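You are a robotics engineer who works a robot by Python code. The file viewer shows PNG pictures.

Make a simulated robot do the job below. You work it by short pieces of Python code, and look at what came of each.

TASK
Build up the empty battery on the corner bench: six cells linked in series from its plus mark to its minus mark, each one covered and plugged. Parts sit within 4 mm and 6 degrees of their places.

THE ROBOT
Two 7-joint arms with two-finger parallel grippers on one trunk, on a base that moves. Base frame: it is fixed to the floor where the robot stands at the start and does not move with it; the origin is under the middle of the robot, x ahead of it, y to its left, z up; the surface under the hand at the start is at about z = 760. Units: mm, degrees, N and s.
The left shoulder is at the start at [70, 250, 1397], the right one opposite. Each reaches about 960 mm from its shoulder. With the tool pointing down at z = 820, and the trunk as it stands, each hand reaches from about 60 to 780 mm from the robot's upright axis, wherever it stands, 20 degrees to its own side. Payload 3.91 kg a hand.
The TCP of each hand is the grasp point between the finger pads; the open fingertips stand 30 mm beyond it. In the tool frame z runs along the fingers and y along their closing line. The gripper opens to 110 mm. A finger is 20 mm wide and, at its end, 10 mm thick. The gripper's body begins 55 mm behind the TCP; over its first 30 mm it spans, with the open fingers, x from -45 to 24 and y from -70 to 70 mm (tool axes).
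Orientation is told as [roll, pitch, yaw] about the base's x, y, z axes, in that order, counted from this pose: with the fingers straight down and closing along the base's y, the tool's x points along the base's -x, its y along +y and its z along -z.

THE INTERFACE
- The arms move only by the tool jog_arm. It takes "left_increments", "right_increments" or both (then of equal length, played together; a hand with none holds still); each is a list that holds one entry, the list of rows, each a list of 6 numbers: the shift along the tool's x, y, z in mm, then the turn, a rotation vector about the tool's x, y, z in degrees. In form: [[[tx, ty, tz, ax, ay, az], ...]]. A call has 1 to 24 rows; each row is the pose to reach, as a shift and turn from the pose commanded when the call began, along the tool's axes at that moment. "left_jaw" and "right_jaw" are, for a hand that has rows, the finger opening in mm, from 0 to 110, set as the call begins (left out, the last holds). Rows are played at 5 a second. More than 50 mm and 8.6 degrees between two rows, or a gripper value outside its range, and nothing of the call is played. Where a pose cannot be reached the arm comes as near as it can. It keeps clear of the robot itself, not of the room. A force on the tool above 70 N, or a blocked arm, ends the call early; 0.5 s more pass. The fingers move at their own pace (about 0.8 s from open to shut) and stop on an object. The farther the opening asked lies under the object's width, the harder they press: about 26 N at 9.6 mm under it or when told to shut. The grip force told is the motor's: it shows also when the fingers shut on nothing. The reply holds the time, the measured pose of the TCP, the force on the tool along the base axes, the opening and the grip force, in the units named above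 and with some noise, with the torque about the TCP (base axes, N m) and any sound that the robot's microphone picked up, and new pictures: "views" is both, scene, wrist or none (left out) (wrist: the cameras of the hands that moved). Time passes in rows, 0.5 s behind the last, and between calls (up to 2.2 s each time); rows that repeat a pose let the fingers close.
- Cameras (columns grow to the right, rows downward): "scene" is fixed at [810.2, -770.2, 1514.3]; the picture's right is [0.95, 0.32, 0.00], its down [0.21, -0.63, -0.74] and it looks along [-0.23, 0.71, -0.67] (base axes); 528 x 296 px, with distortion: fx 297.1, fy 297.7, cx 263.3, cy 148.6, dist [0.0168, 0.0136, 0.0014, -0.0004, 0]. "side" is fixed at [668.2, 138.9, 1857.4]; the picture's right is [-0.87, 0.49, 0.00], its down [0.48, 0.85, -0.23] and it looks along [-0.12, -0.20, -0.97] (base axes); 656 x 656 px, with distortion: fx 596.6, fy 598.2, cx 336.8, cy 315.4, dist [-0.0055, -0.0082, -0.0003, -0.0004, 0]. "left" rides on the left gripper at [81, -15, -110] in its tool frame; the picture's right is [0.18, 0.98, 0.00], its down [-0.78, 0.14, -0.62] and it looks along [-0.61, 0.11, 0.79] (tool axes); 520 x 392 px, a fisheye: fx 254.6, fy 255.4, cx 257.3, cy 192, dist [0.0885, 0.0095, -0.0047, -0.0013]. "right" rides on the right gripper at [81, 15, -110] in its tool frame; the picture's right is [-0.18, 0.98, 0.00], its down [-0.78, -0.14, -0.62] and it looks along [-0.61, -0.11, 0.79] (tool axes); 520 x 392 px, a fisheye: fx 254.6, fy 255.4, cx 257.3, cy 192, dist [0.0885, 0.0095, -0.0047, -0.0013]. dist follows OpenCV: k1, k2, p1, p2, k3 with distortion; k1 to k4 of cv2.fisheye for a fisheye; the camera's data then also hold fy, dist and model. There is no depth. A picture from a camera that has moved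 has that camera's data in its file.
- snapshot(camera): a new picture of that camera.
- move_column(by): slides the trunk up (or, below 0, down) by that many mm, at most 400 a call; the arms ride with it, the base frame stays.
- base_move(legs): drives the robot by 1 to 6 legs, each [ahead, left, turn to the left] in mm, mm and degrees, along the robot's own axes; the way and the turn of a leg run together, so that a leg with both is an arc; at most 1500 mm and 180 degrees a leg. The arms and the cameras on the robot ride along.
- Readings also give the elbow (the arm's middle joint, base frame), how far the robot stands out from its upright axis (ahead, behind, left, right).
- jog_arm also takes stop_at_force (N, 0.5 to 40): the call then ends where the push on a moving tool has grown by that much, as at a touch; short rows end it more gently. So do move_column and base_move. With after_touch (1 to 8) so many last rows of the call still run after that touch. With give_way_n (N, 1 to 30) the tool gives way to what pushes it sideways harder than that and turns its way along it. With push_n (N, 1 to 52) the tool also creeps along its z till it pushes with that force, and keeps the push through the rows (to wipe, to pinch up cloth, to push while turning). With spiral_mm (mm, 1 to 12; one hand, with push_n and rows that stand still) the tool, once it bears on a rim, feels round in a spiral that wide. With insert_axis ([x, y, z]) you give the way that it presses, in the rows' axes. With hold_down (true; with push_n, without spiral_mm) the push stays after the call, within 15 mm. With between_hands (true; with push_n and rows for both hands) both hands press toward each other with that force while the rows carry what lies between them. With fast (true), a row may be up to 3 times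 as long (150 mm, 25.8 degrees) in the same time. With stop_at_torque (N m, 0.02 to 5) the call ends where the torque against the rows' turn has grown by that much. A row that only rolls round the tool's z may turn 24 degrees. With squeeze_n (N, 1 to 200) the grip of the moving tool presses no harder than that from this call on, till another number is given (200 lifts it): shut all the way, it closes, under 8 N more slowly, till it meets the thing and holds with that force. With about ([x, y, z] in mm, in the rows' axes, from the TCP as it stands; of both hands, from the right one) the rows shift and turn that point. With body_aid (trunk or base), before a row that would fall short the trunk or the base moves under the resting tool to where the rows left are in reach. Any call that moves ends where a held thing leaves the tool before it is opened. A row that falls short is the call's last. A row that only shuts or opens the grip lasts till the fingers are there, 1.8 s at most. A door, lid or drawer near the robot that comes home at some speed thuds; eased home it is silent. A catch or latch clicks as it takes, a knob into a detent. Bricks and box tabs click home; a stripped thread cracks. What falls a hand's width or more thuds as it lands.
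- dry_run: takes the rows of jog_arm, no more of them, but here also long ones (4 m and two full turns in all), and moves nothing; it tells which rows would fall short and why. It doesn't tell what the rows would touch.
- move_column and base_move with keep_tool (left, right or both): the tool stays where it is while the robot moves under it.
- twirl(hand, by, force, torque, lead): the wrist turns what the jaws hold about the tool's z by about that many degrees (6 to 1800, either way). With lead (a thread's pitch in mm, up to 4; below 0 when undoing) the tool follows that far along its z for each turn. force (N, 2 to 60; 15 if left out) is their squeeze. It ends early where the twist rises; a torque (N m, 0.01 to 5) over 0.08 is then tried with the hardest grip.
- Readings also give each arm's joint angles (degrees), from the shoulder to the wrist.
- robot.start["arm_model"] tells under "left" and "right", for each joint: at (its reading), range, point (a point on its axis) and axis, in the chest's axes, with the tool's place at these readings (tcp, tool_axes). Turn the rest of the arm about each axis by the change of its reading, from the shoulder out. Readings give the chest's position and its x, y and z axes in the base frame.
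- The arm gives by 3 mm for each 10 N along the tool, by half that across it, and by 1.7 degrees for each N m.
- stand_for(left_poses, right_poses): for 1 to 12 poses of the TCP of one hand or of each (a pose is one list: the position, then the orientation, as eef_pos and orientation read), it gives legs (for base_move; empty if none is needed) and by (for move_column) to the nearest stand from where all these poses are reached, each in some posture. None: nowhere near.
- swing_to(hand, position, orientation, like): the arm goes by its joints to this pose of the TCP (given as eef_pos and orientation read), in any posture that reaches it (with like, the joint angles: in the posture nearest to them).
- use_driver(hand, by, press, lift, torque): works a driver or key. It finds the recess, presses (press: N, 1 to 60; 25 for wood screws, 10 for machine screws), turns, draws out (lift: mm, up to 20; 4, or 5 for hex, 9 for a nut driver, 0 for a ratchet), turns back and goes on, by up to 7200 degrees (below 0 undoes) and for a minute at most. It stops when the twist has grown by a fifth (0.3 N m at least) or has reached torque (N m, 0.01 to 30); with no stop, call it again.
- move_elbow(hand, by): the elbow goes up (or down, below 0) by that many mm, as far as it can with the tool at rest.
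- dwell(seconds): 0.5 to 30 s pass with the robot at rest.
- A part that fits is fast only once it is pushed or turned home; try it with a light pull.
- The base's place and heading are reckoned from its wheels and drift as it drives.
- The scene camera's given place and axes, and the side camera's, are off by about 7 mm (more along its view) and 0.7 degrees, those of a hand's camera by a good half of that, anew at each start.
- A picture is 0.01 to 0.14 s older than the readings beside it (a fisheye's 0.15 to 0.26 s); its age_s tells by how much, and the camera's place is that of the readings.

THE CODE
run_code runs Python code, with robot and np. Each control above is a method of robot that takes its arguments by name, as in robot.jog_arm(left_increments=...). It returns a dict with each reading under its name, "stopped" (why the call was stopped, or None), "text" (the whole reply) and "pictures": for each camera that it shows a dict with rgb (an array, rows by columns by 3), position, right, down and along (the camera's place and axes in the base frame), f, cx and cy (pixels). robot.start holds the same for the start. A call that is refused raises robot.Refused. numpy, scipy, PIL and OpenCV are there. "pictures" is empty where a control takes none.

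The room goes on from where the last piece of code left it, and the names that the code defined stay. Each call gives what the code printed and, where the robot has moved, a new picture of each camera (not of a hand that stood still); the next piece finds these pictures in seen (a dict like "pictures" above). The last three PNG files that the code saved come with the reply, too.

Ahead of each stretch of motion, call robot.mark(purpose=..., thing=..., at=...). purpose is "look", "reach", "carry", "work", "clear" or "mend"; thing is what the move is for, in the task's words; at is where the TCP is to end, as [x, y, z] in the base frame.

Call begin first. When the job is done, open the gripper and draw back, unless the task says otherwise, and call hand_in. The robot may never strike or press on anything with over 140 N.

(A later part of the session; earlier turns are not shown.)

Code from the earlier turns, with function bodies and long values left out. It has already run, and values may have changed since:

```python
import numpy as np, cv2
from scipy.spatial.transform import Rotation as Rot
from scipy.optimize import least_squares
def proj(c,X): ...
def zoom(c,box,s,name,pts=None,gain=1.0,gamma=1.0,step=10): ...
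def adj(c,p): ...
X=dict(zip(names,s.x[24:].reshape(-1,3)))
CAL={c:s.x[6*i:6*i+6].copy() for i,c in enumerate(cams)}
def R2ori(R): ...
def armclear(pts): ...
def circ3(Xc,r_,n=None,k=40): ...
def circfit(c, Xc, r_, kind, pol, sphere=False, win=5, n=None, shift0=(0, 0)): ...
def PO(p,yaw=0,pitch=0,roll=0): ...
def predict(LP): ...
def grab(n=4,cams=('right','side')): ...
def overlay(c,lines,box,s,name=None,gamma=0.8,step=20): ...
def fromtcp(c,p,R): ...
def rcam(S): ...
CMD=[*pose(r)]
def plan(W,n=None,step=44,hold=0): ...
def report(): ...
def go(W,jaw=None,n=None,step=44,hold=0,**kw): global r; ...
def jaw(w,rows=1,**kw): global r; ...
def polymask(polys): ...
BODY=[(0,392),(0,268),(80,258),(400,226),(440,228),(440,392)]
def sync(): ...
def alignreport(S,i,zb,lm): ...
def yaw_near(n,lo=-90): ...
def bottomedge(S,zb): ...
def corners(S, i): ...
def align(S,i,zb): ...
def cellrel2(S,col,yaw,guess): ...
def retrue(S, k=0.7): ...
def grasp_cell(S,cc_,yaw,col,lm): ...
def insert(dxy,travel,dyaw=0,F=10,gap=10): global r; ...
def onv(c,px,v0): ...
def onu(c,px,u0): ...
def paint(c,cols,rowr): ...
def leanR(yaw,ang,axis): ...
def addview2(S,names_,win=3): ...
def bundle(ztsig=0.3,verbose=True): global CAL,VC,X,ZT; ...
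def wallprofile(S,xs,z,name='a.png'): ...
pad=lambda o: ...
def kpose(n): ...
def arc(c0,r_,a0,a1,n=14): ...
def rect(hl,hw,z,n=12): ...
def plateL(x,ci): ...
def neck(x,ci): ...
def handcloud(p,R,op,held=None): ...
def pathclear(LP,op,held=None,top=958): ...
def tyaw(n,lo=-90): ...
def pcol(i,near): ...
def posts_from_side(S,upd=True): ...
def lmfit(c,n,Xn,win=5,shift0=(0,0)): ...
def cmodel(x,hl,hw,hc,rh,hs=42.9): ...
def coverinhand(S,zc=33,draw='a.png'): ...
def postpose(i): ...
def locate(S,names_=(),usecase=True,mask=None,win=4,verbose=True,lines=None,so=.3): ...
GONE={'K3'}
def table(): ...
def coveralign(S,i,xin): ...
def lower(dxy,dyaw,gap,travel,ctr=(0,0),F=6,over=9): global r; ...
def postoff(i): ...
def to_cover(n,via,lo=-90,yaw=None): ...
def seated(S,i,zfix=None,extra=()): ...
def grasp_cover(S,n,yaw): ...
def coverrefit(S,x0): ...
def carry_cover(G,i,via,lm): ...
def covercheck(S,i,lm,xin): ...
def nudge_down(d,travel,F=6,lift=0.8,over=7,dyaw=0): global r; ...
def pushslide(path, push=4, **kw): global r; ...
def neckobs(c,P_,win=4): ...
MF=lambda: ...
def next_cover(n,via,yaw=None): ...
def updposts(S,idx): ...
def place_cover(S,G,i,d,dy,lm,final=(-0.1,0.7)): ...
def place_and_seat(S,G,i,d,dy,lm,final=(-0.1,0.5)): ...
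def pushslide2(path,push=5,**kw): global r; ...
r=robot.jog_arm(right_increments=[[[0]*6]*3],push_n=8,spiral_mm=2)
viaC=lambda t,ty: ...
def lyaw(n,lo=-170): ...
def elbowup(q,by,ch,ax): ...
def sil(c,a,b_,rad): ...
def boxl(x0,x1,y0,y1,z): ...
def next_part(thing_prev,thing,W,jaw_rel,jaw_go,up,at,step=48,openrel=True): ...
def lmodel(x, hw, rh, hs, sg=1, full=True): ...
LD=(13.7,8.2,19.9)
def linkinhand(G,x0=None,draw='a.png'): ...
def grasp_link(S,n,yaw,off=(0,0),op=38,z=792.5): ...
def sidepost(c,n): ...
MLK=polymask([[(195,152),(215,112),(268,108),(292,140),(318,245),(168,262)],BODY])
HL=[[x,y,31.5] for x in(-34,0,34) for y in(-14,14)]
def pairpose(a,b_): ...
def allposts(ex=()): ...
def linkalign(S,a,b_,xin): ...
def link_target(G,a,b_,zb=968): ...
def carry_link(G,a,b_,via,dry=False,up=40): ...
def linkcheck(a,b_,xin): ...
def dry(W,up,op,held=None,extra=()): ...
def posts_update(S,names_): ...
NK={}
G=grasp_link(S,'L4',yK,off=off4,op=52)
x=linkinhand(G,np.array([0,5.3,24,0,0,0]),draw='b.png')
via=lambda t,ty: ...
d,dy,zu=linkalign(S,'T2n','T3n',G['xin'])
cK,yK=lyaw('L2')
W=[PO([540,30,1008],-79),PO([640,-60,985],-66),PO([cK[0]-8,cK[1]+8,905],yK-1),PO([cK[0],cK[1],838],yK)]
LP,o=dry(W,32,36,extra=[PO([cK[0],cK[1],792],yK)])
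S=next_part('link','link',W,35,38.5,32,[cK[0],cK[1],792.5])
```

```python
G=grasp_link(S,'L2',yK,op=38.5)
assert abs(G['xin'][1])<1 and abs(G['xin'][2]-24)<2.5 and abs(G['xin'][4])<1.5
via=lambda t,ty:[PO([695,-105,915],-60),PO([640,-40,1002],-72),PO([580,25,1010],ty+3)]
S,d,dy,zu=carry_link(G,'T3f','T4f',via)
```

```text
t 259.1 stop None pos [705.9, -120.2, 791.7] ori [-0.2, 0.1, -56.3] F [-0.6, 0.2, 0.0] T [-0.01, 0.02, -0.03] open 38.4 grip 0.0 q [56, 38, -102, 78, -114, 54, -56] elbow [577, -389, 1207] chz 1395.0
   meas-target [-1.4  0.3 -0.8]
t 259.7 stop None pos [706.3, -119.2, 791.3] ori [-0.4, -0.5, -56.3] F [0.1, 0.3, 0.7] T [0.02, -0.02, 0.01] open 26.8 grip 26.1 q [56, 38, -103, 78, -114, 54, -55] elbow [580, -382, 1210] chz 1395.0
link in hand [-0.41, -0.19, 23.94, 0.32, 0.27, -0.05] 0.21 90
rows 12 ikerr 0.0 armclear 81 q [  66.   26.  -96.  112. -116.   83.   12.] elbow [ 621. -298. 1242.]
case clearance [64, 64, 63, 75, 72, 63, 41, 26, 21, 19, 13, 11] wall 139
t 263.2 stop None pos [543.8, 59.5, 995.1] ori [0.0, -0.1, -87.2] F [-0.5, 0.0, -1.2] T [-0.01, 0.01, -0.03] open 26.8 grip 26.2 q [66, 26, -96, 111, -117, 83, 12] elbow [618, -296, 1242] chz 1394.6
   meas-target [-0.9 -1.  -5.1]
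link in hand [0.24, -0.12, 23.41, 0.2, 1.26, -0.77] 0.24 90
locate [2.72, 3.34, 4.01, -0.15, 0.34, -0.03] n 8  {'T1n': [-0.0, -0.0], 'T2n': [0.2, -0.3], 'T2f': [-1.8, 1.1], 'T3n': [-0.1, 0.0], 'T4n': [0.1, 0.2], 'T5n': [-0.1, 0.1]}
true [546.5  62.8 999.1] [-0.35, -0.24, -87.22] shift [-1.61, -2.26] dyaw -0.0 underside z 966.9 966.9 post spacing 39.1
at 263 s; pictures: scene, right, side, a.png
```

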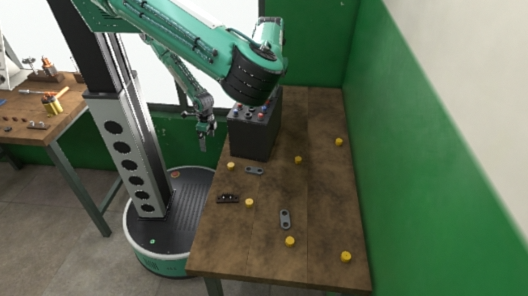

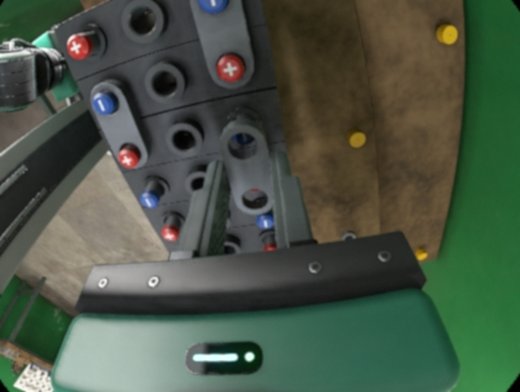

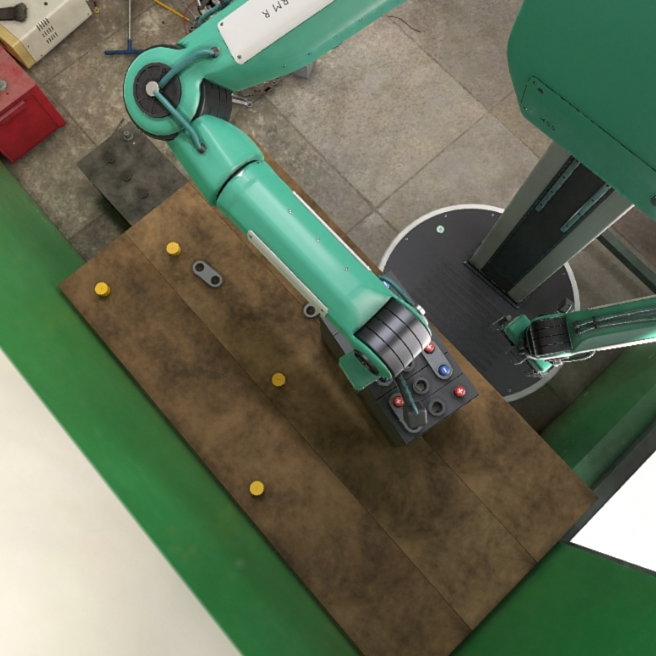

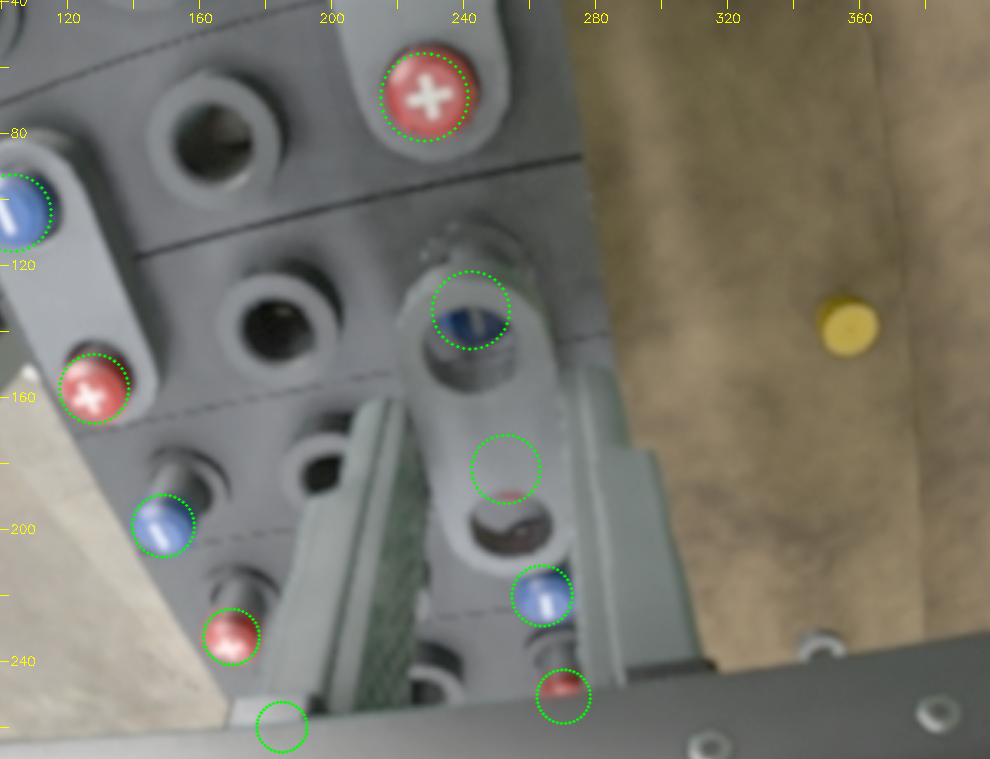

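```python
for i in range(1,7): X['N%d'%i]=NK[i].copy()
_lmfit0=lmfit
def lmfit(c,n,Xn,win=5,shift0=(0,0)):
    if n[0]=='N': return circfit(c,Xn,7.9,'logL',1,False,win,shift0=shift0)
    return _lmfit0(c,n,Xn,win,shift0)
def locate2(S,names_,mask=None,win=5,so=.3,rej=2.5,verbose=True):
    c0=rcam(S); p,R=S['pose']; x=np.zeros(6)
    def Wd(x,P_): return (P_-p-x[:3])@Rot.from_rotvec(np.radians(x[3:])).as_matrix()+p
    for it,w_ in enumerate((win,3,2)):
        obs={}
        for n in names_:
            Xn=Wd(x,X[n]); q=proj(c0,Xn)[0]
            if not(10<q[0]<510 and 10<q[1]<382) or (Xn-c0['position'])@c0['along']<=0: continue
            if mask is not None and mask[int(q[1])-5:int(q[1])+6,int(q[0])-5:int(q[0])+6].any(): continue
            f_=lmfit(c0,n,Xn,w_)
            if f_ is not None and f_[2]>1.2 and abs(f_[1]/{'T':7.6,'N':7.9,'P':12,'L':8.3}[n[0]]-1)<0.12: obs[n]=f_[0]
        ns=list(obs); wt=np.array([{'T':.3,'N':.6,'P':.35,'L':.35}[n[0]] for n in ns])[:,None]
        def res(x): return np.r_[x/[3,3,3,so,so,so],((proj(c0,Wd(x,np.array([X[n] for n in ns])))-np.array([obs[n] for n in ns]))/wt).ravel()]
        x=least_squares(res,x,loss='huber',f_scale=2.).x
    e=res(x)[6:].reshape(-1,2)*wt
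    if verbose: print('locate',np.round(x,2).tolist(),{n:q.round(1).tolist() for n,q in zip(ns,e)})
    S['true']=(p+x[:3],Rot.from_rotvec(np.radians(x[3:])).as_matrix()@R); S['cam']=adj(fromtcp(S['right'],*S['true']),CAL['right']); return S['true']
locate2(S,allposts(('T3f','T4f'))+table()+['N1','N2','N3'],mask=MLK); d,dy,zu=linkalign(S,'T3f','T4f',G['xin'])
overlay(S['cam'],[circ3(X[n],7.6,X[n]-S['cam']['position']) for n in X if n[0]=='T'],(60,0,460,270),2.5,'a.png',gamma=0.6)
```

```text
locate [1.53, 2.86, 3.29, -0.1, 0.07, 0.07] {'T1n': [0.1, -1.2], 'T2f': [-0.2, 0.4], 'T3n': [0.2, -0.0], 'T4n': [0.4, 0.4], 'P4': [0.2, -0.1], 'P5': [-0.2, 0.1], 'N1': [-1.0, 0.2], 'N2': [-0.4, -0.3], 'N3': [0.0, -0.4]}
true [545.3  62.4 998.4] [-0.08, -0.2, -87.13] shift [-0.57, -1.81] dyaw -0.1 underside z 966.2 966.1 post spacing 39.1
at 263 s; pictures: a.png
```

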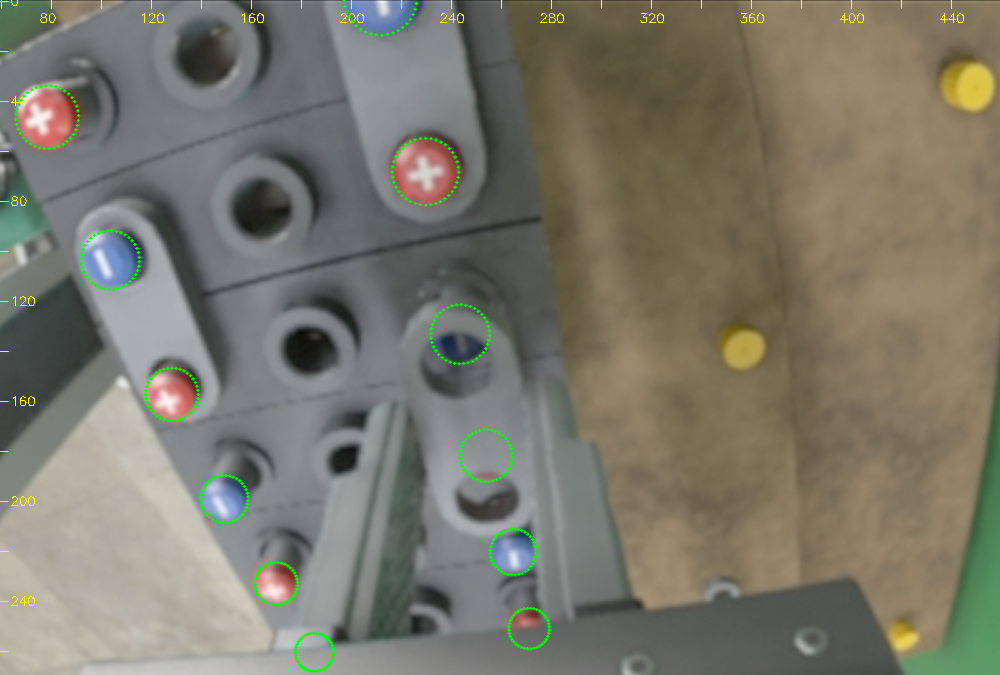

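```python
def linkcheck(a,b_,xin):
    Q=grab(3,('right',)); locate2(Q,allposts((a,b_))+table()+['N%d'%i for i in range(1,7)],mask=MLK,verbose=False); p_,R_=Q['true']; c_=p_+R_@xin[:3]
    print('link top z',round(c_[2],1),'offset from posts',(c_-pairpose(a,b_)[0])[:2].round(1)); zoom(Q['right'],(110,60,390,260),3.5,'a.png',gamma=0.6); return Q,c_
lower(d+[-0.1,-0.2],dy,zu-958,zu-939.7,F=7,over=5)
Q,c_=linkcheck('T3f','T4f',G['xin'])
```

```text
t 266.0 stop stopped in row 10 (right hand): the force on the tool changed by as much as was asked; the commanded pose now lies on the row's line, as far along as the tool got pos [544.2, 58.0, 971.1] ori [0.0, -0.1, -87.2] F [0.4, 1.1, -0.7] T [0.03, -0.03, 0.02] open 26.8 grip 26.0 q [64, 26, -97, 110, -119, 81, 11] elbow [613, -300, 1229] chz 1394.6
   >> ["stopped in row 10 (right hand): the force on the tool changed by as much as was asked; the commanded pose now lies on the row's line, as far along as the tool got"]
   went down 24.0 of expected 26.5
link top z 949.4 offset from posts [-0.2 -0.6]
at 266 s; pictures: scene, right, side, a.png
```

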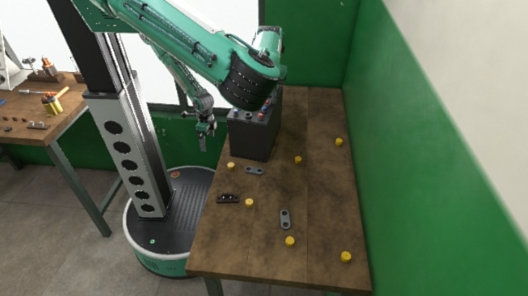

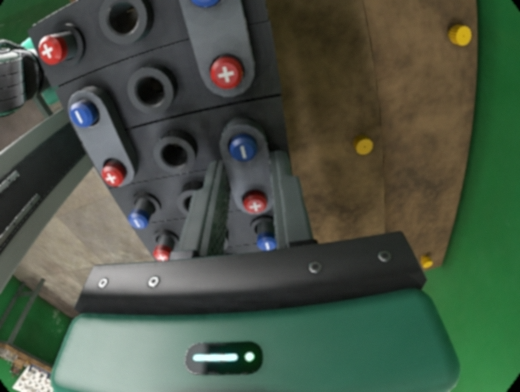

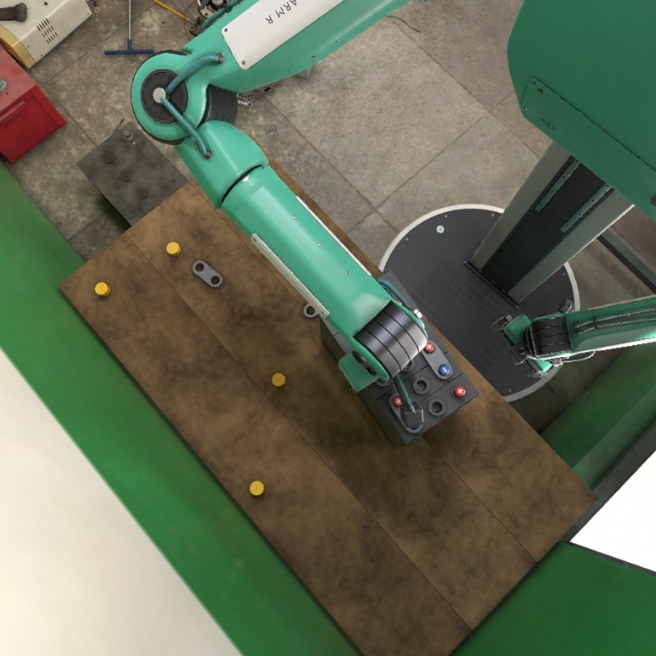

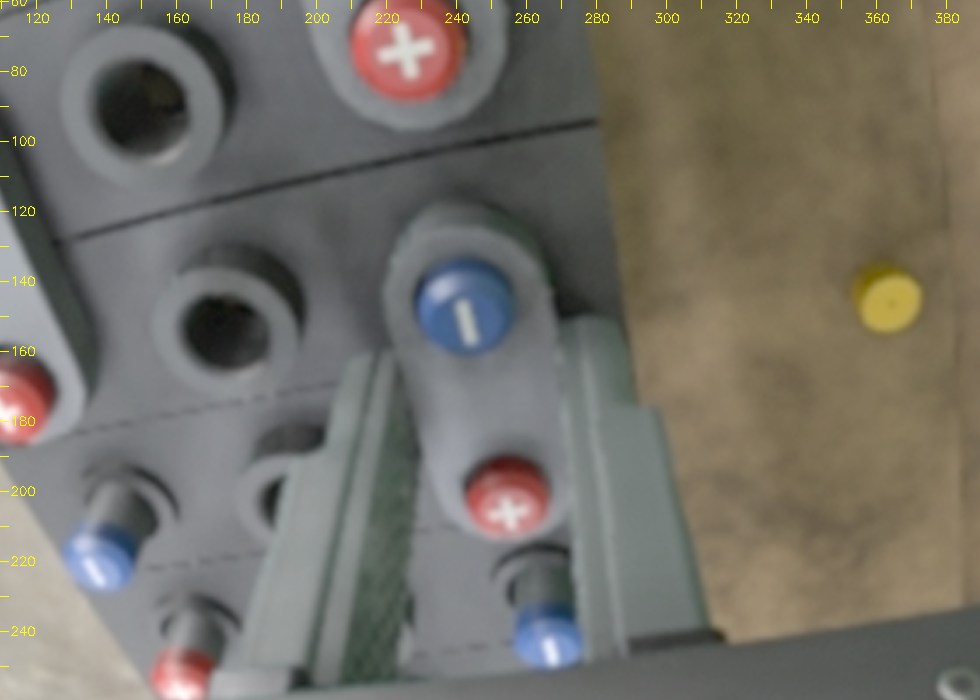

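```python
cK,yK=lyaw('L1'); print(cK,yK)
W=[PO([600,-40,1000],-82),PO([660,-170,955],-75),PO([cK[0]-5,cK[1]+10,885],yK-1),PO([cK[0],cK[1],838],yK)]
LP,o=dry(W,32,36,extra=[PO([cK[0],cK[1],792],yK)])
assert min(armclear(x[2]) for x in o)>15
S=next_part('link','link',W,35,38.5,32,[cK[0],cK[1],792.5])
posts_update(S,[n for n in X if n[0]=='T'])
zoom(S['side'],(300,260,500,460),5,'b.png',gamma=0.6)
overlay(S['cam'],lmodel(np.r_[cK,yK,0,0],*LD),(130,60,390,260),4,'a.png',gamma=0.6)
```

```text
[ 707.  -269.8  768.6] -69.3304462496526
rows 16 ikerr 0.0 armclear 148 q [  54.   53. -102.   81. -110.   47.  -56.] elbow [ 539. -477. 1239.]
case clearance [-8, 15, 15, 14, 12, 11, 45, 82, 107, 104, 113, 125, 132, 136, 136, 136] wall 173
t 266.5 stop None pos [543.1, 56.3, 970.6] ori [-0.1, -0.1, -87.2] F [0.1, 0.2, 0.0] T [-0.04, -0.01, 0.0] open 34.7 grip 0.1 q [64, 26, -97, 110, -119, 81, 11] elbow [611, -302, 1227] chz 1394.6
t 270.6 stop None pos [705.5, -269.4, 839.8] ori [-0.2, -0.5, -69.5] F [-0.2, -0.1, -0.3] T [0.02, -0.02, 0.0] open 38.8 grip 0.1 q [57, 57, -101, 88, -111, 52, -53] elbow [531, -498, 1266] chz 1395.3
   meas-target [-1.5  0.4  1.8]
locate [0.28, -1.02, 0.31, -0.02, -0.02, -0.04] n 2  {}
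[ 705.8 -270.4  840.1] [ -0.2  -0.5 -69.5]
T1n [0.0, -0.0] 7.7 5.6  | T1f [-0.0, 0.0] 7.5 4.2  | T2n [-0.0, -0.1] 7.5 4.2  | T2f [0.1, -0.0] 7.7 5.8  | T3n [0.0, 0.0] 7.7 5.7  | T3f [-0.1, -0.1] 7.6 4.2  | T4n [0.1, 0.0] 7.7 4.2  | T4f [-0.2, -0.3] 7.8 5.7  | T5n [0.1, -0.1] 7.9 5.7  | T5f [0.1, 0.1] 7.7 4.1  | T6n [0.0, -0.0] 7.5 4.2  | T6f [-0.1, 0.0] 7.9 5.5  |
at 271 s; pictures: scene, right, side, b.png, a.png
```

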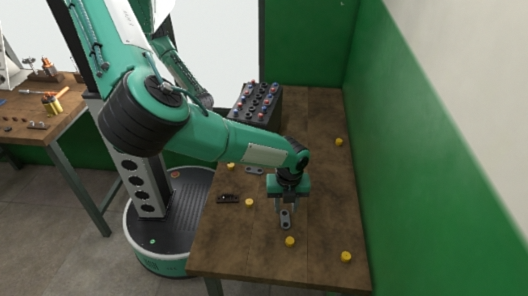

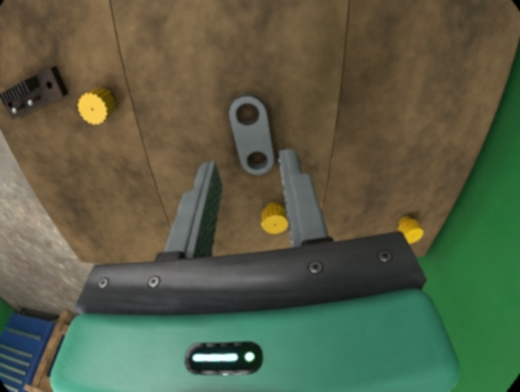

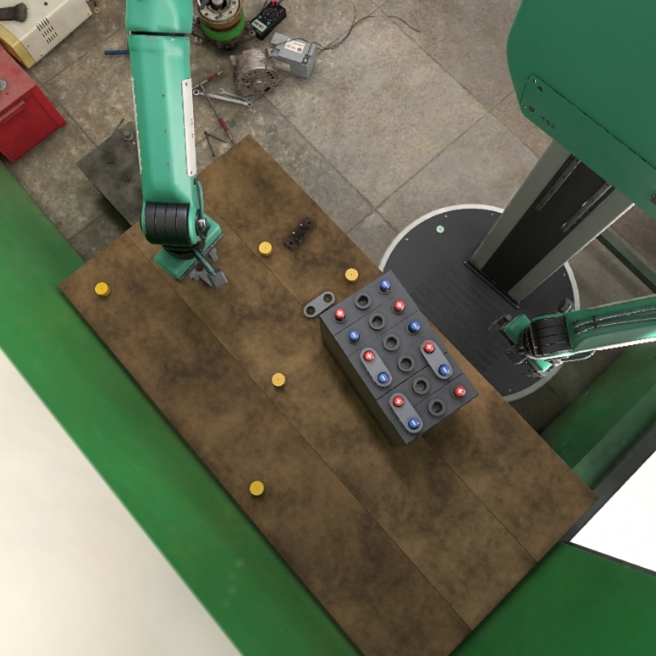

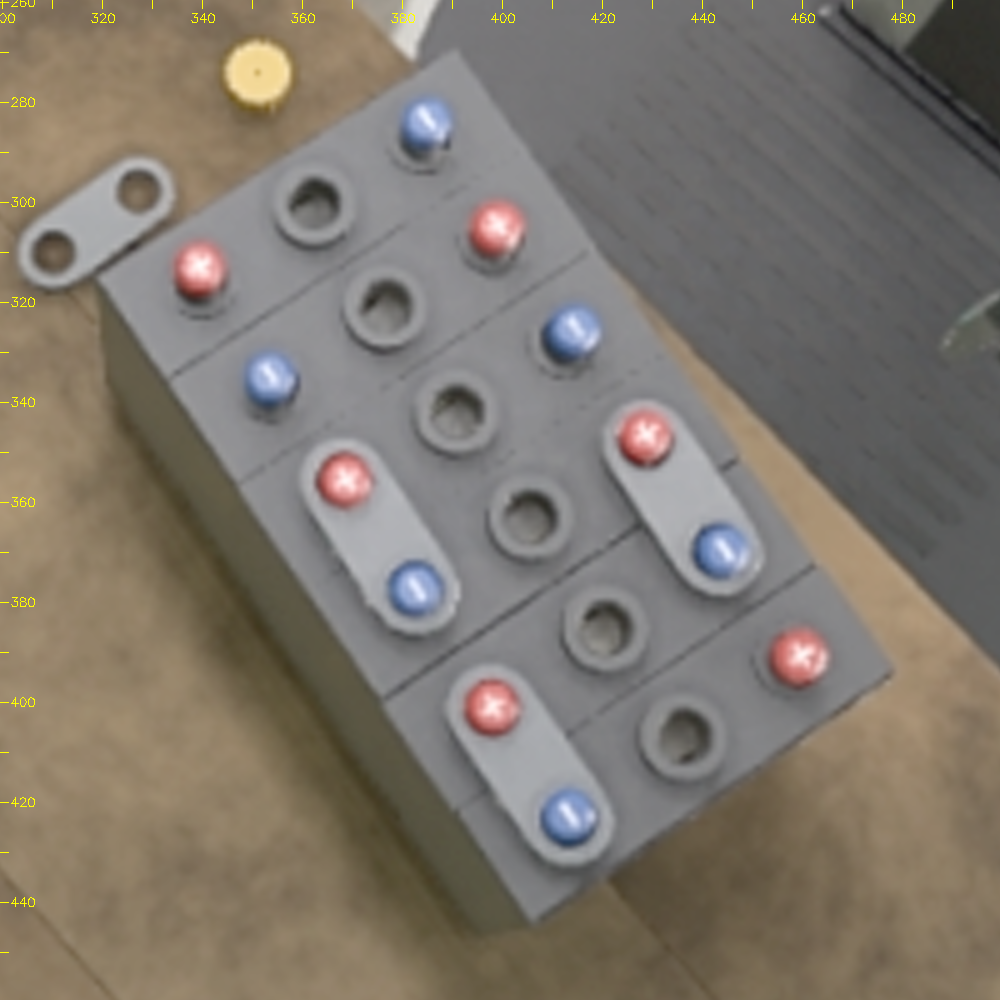

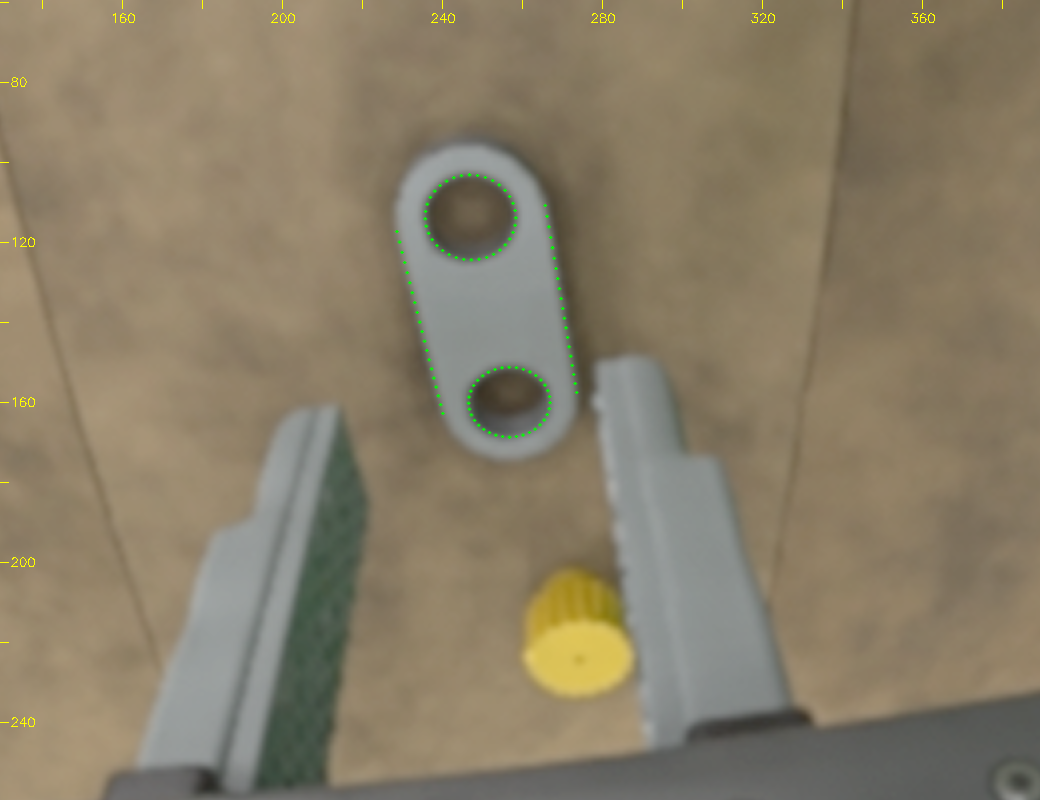

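```python
S_L1=S
NECKS=['N%d'%i for i in range(1,7)]
def carry_link(G,a,b_,via,dry=False,up=40):
    t,ty=link_target(G,a,b_); W=[(CMD[0]+[0,0,up],CMD[1])]+via(t,ty)+[PO(t,ty)]
    LP,_=plan(W,hold=2); o=predict(LP); pathclear(LP,27,HL)
    if dry: return
    robot.mark(purpose='carry',thing='link',at=[t[0],t[1],948+G['xin'][2]])
    go(W,hold=2); assert r['stopped'] is None
    S=grab(4,('right','side')); x2=linkinhand({**S},G['xin'],draw=None)
    locate2(S,allposts((a,b_))+table()+NECKS,mask=MLK,win=6); d,dy,zu=linkalign(S,a,b_,G['xin'])
    overlay(S['cam'],[circ3(X[n],7.6,X[n]-S['cam']['position']) for n in X if n[0]=='T'],(60,0,460,270),2.5,'a.png',gamma=0.6)
    return S,d,dy,zu
G=grasp_link(S,'L1',yK,op=38.5)
assert abs(G['xin'][1])<1 and abs(G['xin'][2]-24)<2.5 and abs(G['xin'][4])<1.5
via=lambda t,ty:[PO([680,-235,905],-71),PO([585,-125,998],-78),PO([505,-35,1011],ty+1)]
S,d,dy,zu=carry_link(G,'T4n','T5n',via)
```

```text
t 272.1 stop None pos [706.5, -269.4, 792.0] ori [-0.2, 0.2, -69.4] F [-1.3, 0.0, 0.4] T [0.02, 0.03, 0.01] open 38.8 grip 0.1 q [54, 53, -103, 81, -110, 47, -55] elbow [539, -476, 1243] chz 1393.3
   meas-target [-0.5  0.4 -0.5]
t 272.6 stop None pos [705.7, -271.0, 791.5] ori [0.4, 0.3, -69.4] F [0.2, -0.2, 0.2] T [0.03, 0.04, -0.03] open 26.7 grip 26.0 q [54, 53, -103, 82, -110, 46, -55] elbow [536, -479, 1242] chz 1393.3
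link in hand [-1.2, -0.1, 23.47, 0.03, 0.21, -0.38] 0.19 90
rows 14 ikerr 0.0 armclear 168 q [  61.   29.  -98.  125. -123.   87.   20.] elbow [ 606. -324. 1218.]
case clearance [136, 136, 123, 105, 98, 103, 75, 43, 16, 19, 21, 19, 13, 10] wall 173
t 276.5 stop None pos [459.8, 16.5, 1001.5] ori [0.1, 0.4, -84.1] F [0.1, 0.2, -0.7] T [-0.01, 0.03, -0.01] open 26.7 grip 26.1 q [62, 30, -98, 126, -124, 87, 20] elbow [605, -325, 1221] chz 1394.1
   meas-target [-1.9  0.6  1.7]
link in hand [-0.56, -0.23, 23.14, -0.4, -0.0, -2.66] 0.2 83
locate [0.57, 0.66, 2.3, -0.07, 0.04, 0.07] {'T3n': [-0.2, -0.4], 'T3f': [-0.2, 0.3], 'T4f': [-0.1, 0.7], 'T5f': [0.2, 0.1], 'T6f': [0.1, 0.2], 'P4': [-0.0, -0.1], 'P5': [-0.3, 0.2], 'P6': [0.4, -0.4], 'N3': [0.5, -0.3], 'N4': [0.4, -0.9], 'N5': [0.1, -0.9]}
true [ 460.4   17.2 1003.8] [0.05, 0.34, -84.03] shift [1.24, -1.49] dyaw -0.39 underside z 972.2 971.8 post spacing 40.2
at 277 s; pictures: scene, right, side, a.png
```

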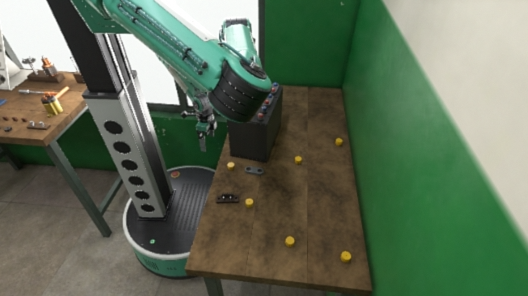

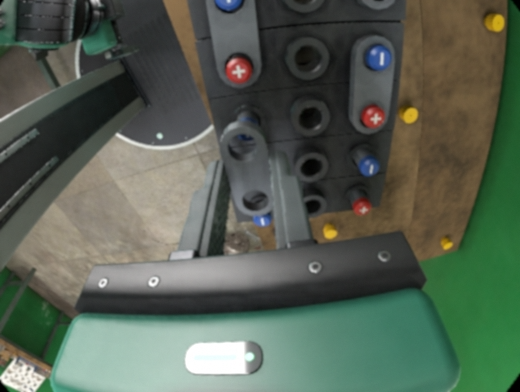

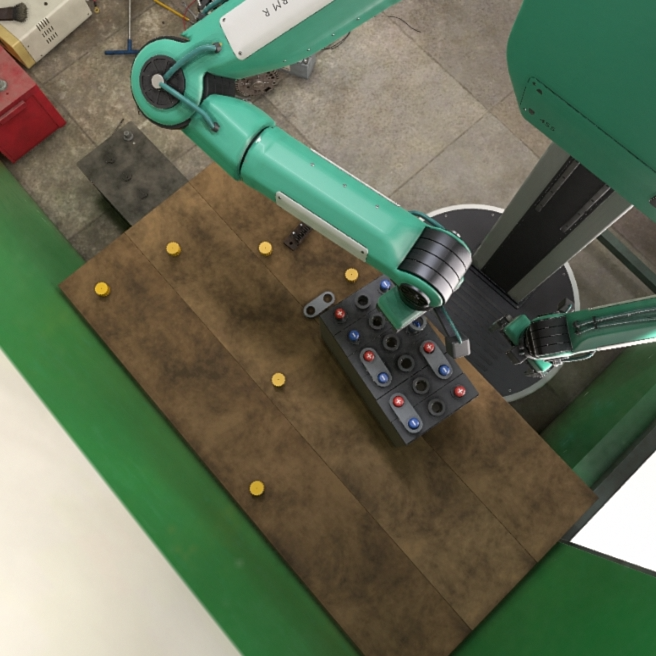

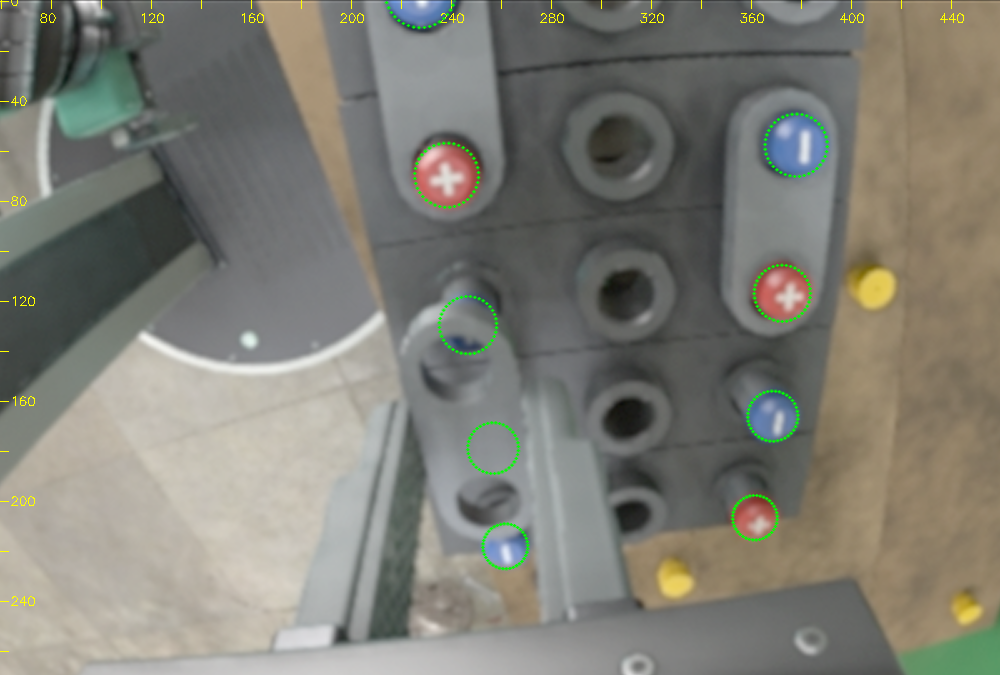

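```python
lower(d+[0,-0.2],dy,zu-958,zu-939.7,F=7,over=5)
Q,c_=linkcheck('T4n','T5n',G['xin'])
```

```text
t 279.1 stop stopped in row 9 (right hand): the force on the tool changed by as much as was asked; the commanded pose now lies on the row's line, as far along as the tool got pos [460.8, 13.9, 970.8] ori [0.0, 0.1, -84.3] F [-0.2, 1.2, -1.5] T [0.01, -0.01, 0.03] open 26.7 grip 25.8 q [59, 30, -100, 123, -127, 85, 19] elbow [595, -330, 1207] chz 1394.0
   >> ["stopped in row 9 (right hand): the force on the tool changed by as much as was asked; the commanded pose now lies on the row's line, as far along as the tool got"]
   went down 30.7 of expected 32.3
link top z 949.4 offset from posts [ 0.6 -0.3]
at 279 s; pictures: scene, right, side, a.png
```

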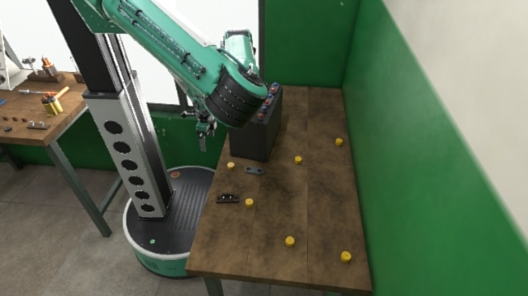

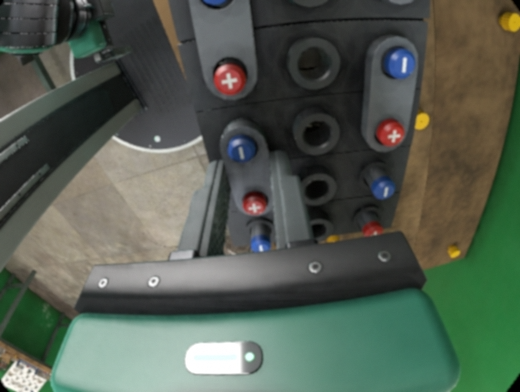

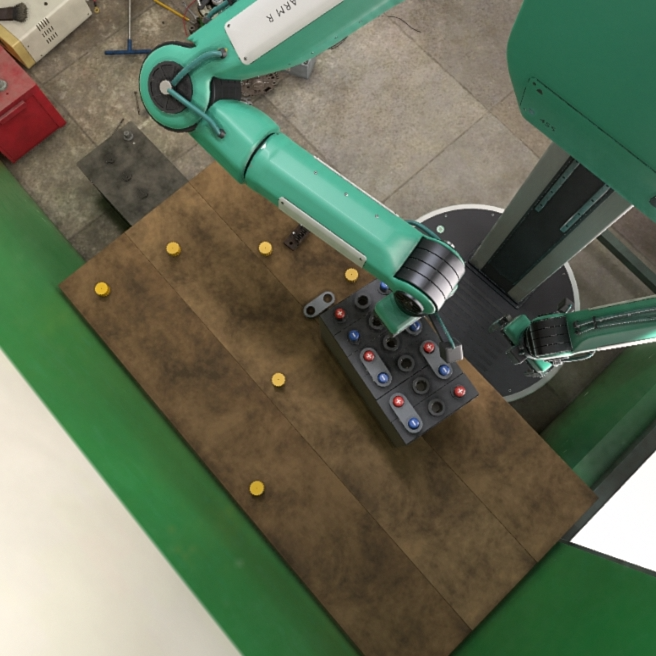

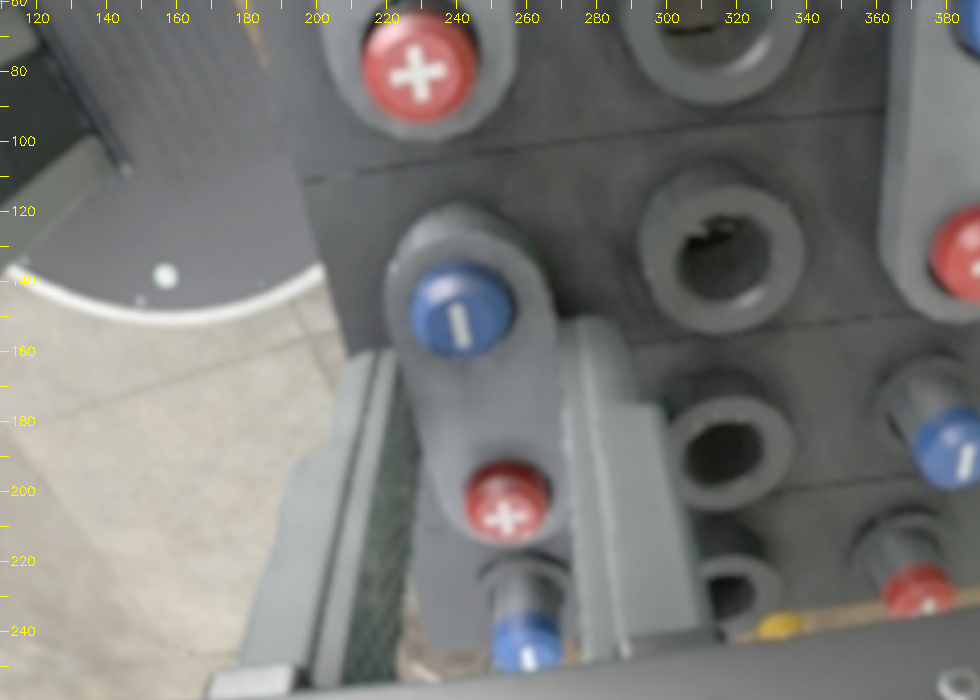

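```python
cK,yK=lyaw('L3',-180); print(cK,yK); off3=19*np.array([np.cos(np.radians(yK+90)),np.sin(np.radians(yK+90))]); t3=cK[:2]+off3; print(t3)
W=[PO([505,-70,1008],-118),PO([548,-140,960],-160),PO([t3[0],t3[1]-4,890],yK),PO([t3[0],t3[1],838],yK)]
LP,o=dry(W,32,73,extra=[PO([t3[0],t3[1],792],yK)]); print([(np.round(p).astype(int).tolist(),round(R2ori(R)[2])) for p,R in LP])
```

```text
[ 551.9 -112.2  768.5] -173.2586066845734
[ 554.1 -131.1]
rows 20 ikerr 0.0 armclear 9 q [  38.   46.  -90.  101. -136.   63.   77.] elbow [ 506. -451. 1163.]
case clearance [-9, 15, 17, 19, 19, 20, 20, 19, 17, 12, 10, 18, 24, 26, 25, 17, 13, 12, 12, 12] wall 240
[([461, 14, 979], -85), ([461, 14, 1003], -85), ([464, 8, 1005], -87), ([472, -7, 1007], -92), ([482, -27, 1007], -100), ([493, -48, 1008], -108), ([503, -66, 1008], -116), ([510, -79, 1007], -122), ([517, -93, 1005], -129), ([525, -107, 1000], -135), ([532, -119, 993], -141), ([538, -130, 984], -147), ([543, -137, 973], -153), ([548, -140, 961], -160), ([552, -139, 935], -167), ([554, -136, 897], -173), ([554, -132, 861], -173), ([554, -131, 825], -173), ([554, -131, 800], -173), ([554, -131, 792], -173)]
at 279 s; pictures: none, as the robot has not moved
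```

```python
robot.mark(purpose='clear',thing='link',at=(CMD[0]+[0,0,32]).tolist())
jaw(35)
robot.mark(purpose='reach',thing='link',at=[t3[0],t3[1],792.5])
# the fingers may open wide only once they are above the posts
go([(CMD[0]+[0,0,18],CMD[1]),(CMD[0]+[0,0,32],CMD[1]),PO([482,-27,1007],-100)],step=40); assert r['stopped'] is None
go(W,jaw=74,step=48,hold=2); assert r['stopped'] is None
S=grab(4,('right','side','scene')); locate2(S,table(),mask=polymask([BODY])); print(S['true'][0],R2ori(S['true'][1]))
overlay(S['cam'],lmodel(np.r_[cK,yK,0,0],*LD),(100,20,440,280),3,'a.png',gamma=0.6)
```

```text
t 279.7 stop None pos [462.6, 13.5, 971.3] ori [0.0, 0.2, -85.0] F [0.2, 0.4, -0.9] T [0.01, 0.02, 0.04] open 34.7 grip 0.1 q [59, 30, -100, 123, -126, 85, 19] elbow [596, -329, 1207] chz 1394.1
t 281.0 stop None pos [482.7, -27.2, 1006.7] ori [-0.1, -0.1, -100.0] F [1.1, -0.6, 0.5] T [0.0, -0.01, 0.0] open 34.7 grip 0.0 q [60, 38, -95, 129, -123, 88, 30] elbow [592, -380, 1226] chz 1394.1
   meas-target [ 0.7 -0.2 -0.3]
t 284.7 stop None pos [556.1, -130.6, 838.0] ori [-0.3, 0.1, -172.9] F [0.6, 0.4, 0.1] T [0.03, -0.02, 0.01] open 73.8 grip 0.1 q [40, 49, -88, 108, -135, 68, 78] elbow [506, -467, 1181] chz 1393.9
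   meas-target [2.  0.5 0. ]
locate [0.77, -0.28, 0.67, 0.06, 0.04, 0.01] {'L3a': [-0.2, 0.3], 'L3b': [0.2, -0.2], 'P2': [-0.0, -0.0], 'P3': [0.1, -0.1]}
[ 556.9 -130.9  838.7] [  -0.4    0.1 -172.9]
at 285 s; pictures: scene, right, side, a.png
```

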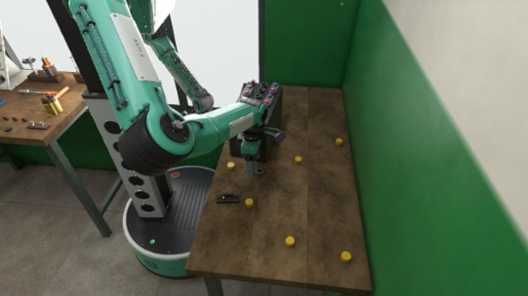

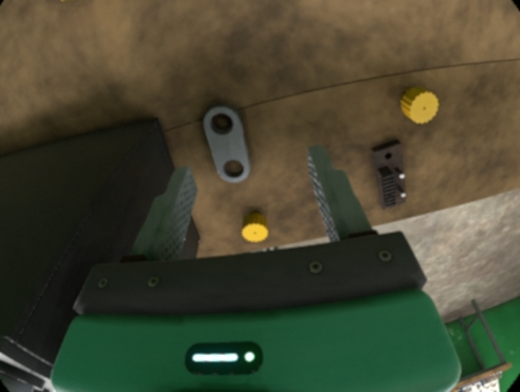

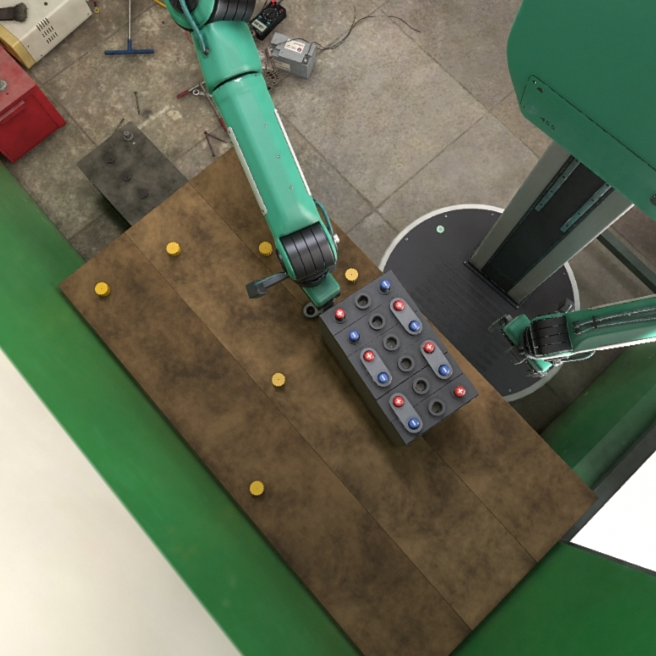

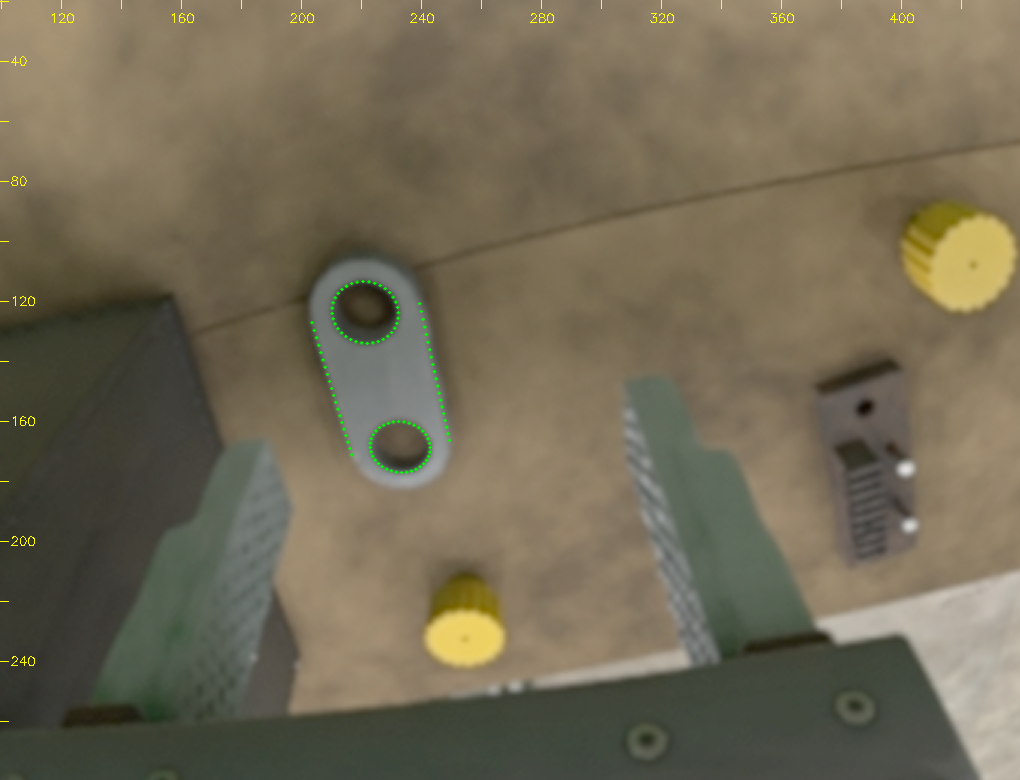

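```python
retrue(S); tgt=np.r_[t3,792.5]
go([PO(tgt+[0,0,20],yK),PO(tgt,yK)],n=5); assert r['stopped'] is None and abs(r['right_force'][2])<8
r=robot.jog_arm(right_increments=[[[0]*6]*3],right_jaw=0); report()
G=grab(4,('right','side')); G['xin']=linkinhand(G); CMD[0]=np.r_[tgt[:2],768.6+G['xin'][2]]; GONE.add('L3')
posts_update(G,['T5f','T6f','T5n','T6n','T4f','T4n'])
```

```text
t 286.1 stop None pos [553.0, -131.1, 792.8] ori [0.2, 0.0, -173.5] F [-0.4, 0.2, 0.0] T [-0.02, -0.01, -0.03] open 73.8 grip 0.1 q [38, 46, -90, 101, -137, 64, 78] elbow [506, -454, 1161] chz 1393.4
   meas-target [-1.1  0.   0.3]
t 287.2 stop None pos [554.1, -131.6, 792.3] ori [0.1, -0.1, -173.5] F [-1.1, 0.4, 0.9] T [0.0, -0.04, 0.0] open 26.6 grip 26.3 q [38, 46, -90, 101, -137, 64, 78] elbow [506, -450, 1158] chz 1393.4
link in hand [-0.96, -0.37, 25.04, 0.22, -0.17, -0.04] 0.15 90
T5f [-0.0, -0.0] 7.7 4.1  | T6f [-0.0, 0.0] 7.9 5.5  | T5n [0.0, -0.1] 7.8 5.7  | T6n [-0.1, 0.0] 7.5 4.2  | T4f [0.1, 0.0] 7.9 5.7  | T4n [-0.1, -0.2] 7.6 4.1  |
at 287 s; pictures: scene, right, side, a.png
```

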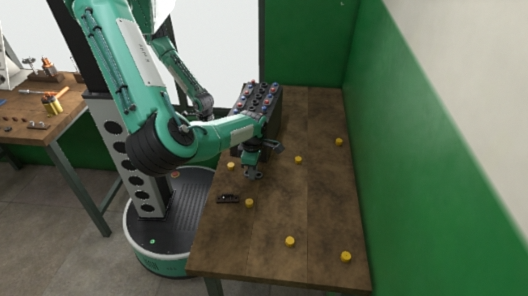

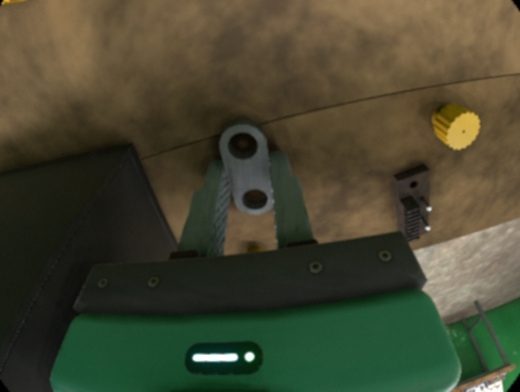

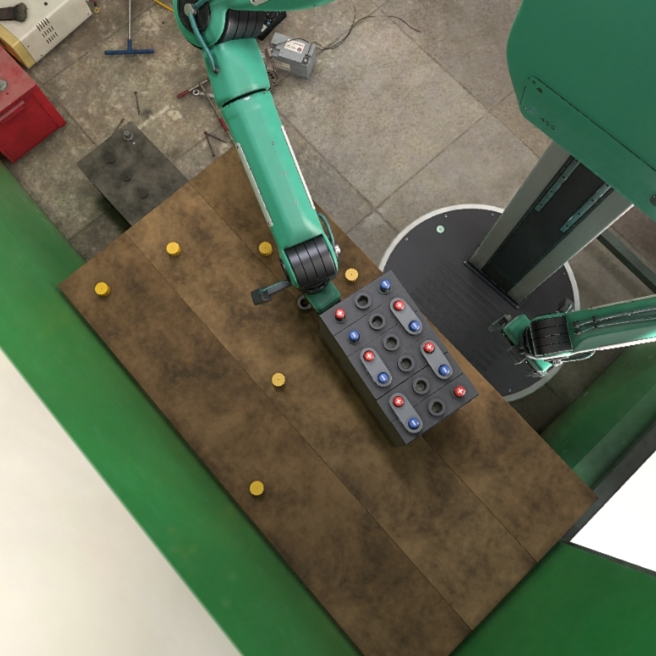

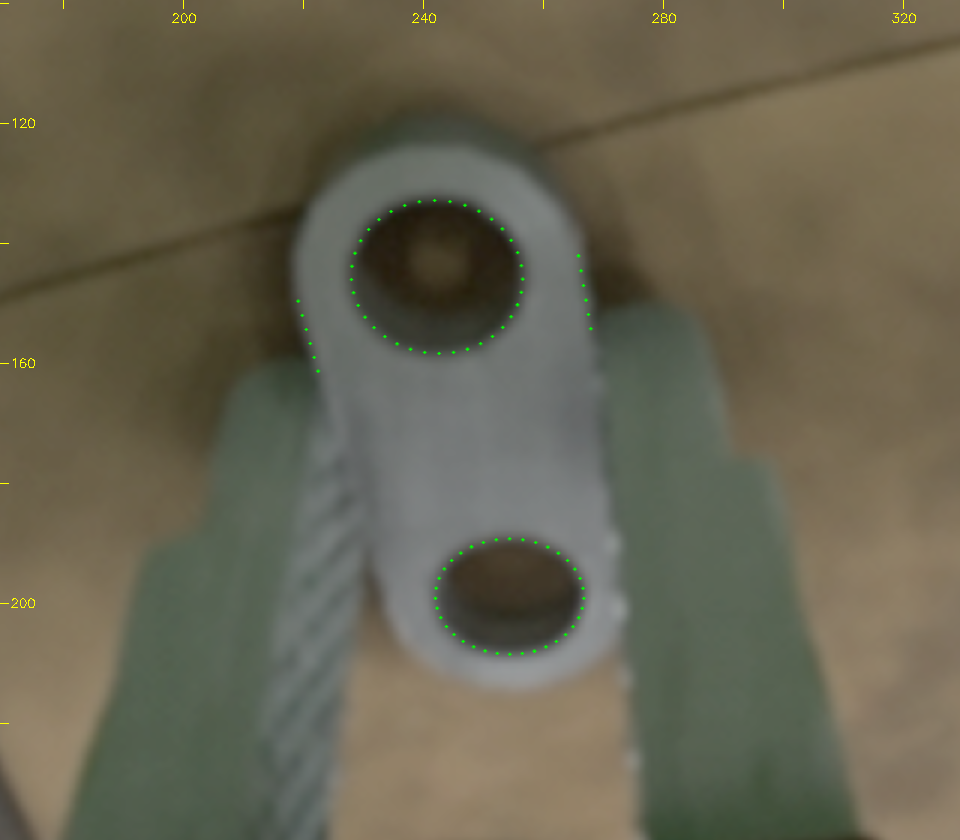

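```python
via=lambda t,ty:[PO([555,-137,885],-172),PO([555,-134,950],-152),PO([553,-100,1000],-120),PO([551,-50,1008],ty-8)]
carry_link(G,'T5f','T6f',via,dry=True)
```

```text
rows 18 ikerr 0.0 armclear 12 q [  63.   38.  -94.  119. -118.   83.    8.] elbow [ 600. -382. 1245.]
case clearance [12, 12, 16, 17, 22, 38, 43, 38, 30, 20, 12, 11, 14, 17, 18, 18, 13, 12] wall 234
at 287 s; pictures: none, as the robot has not moved
```

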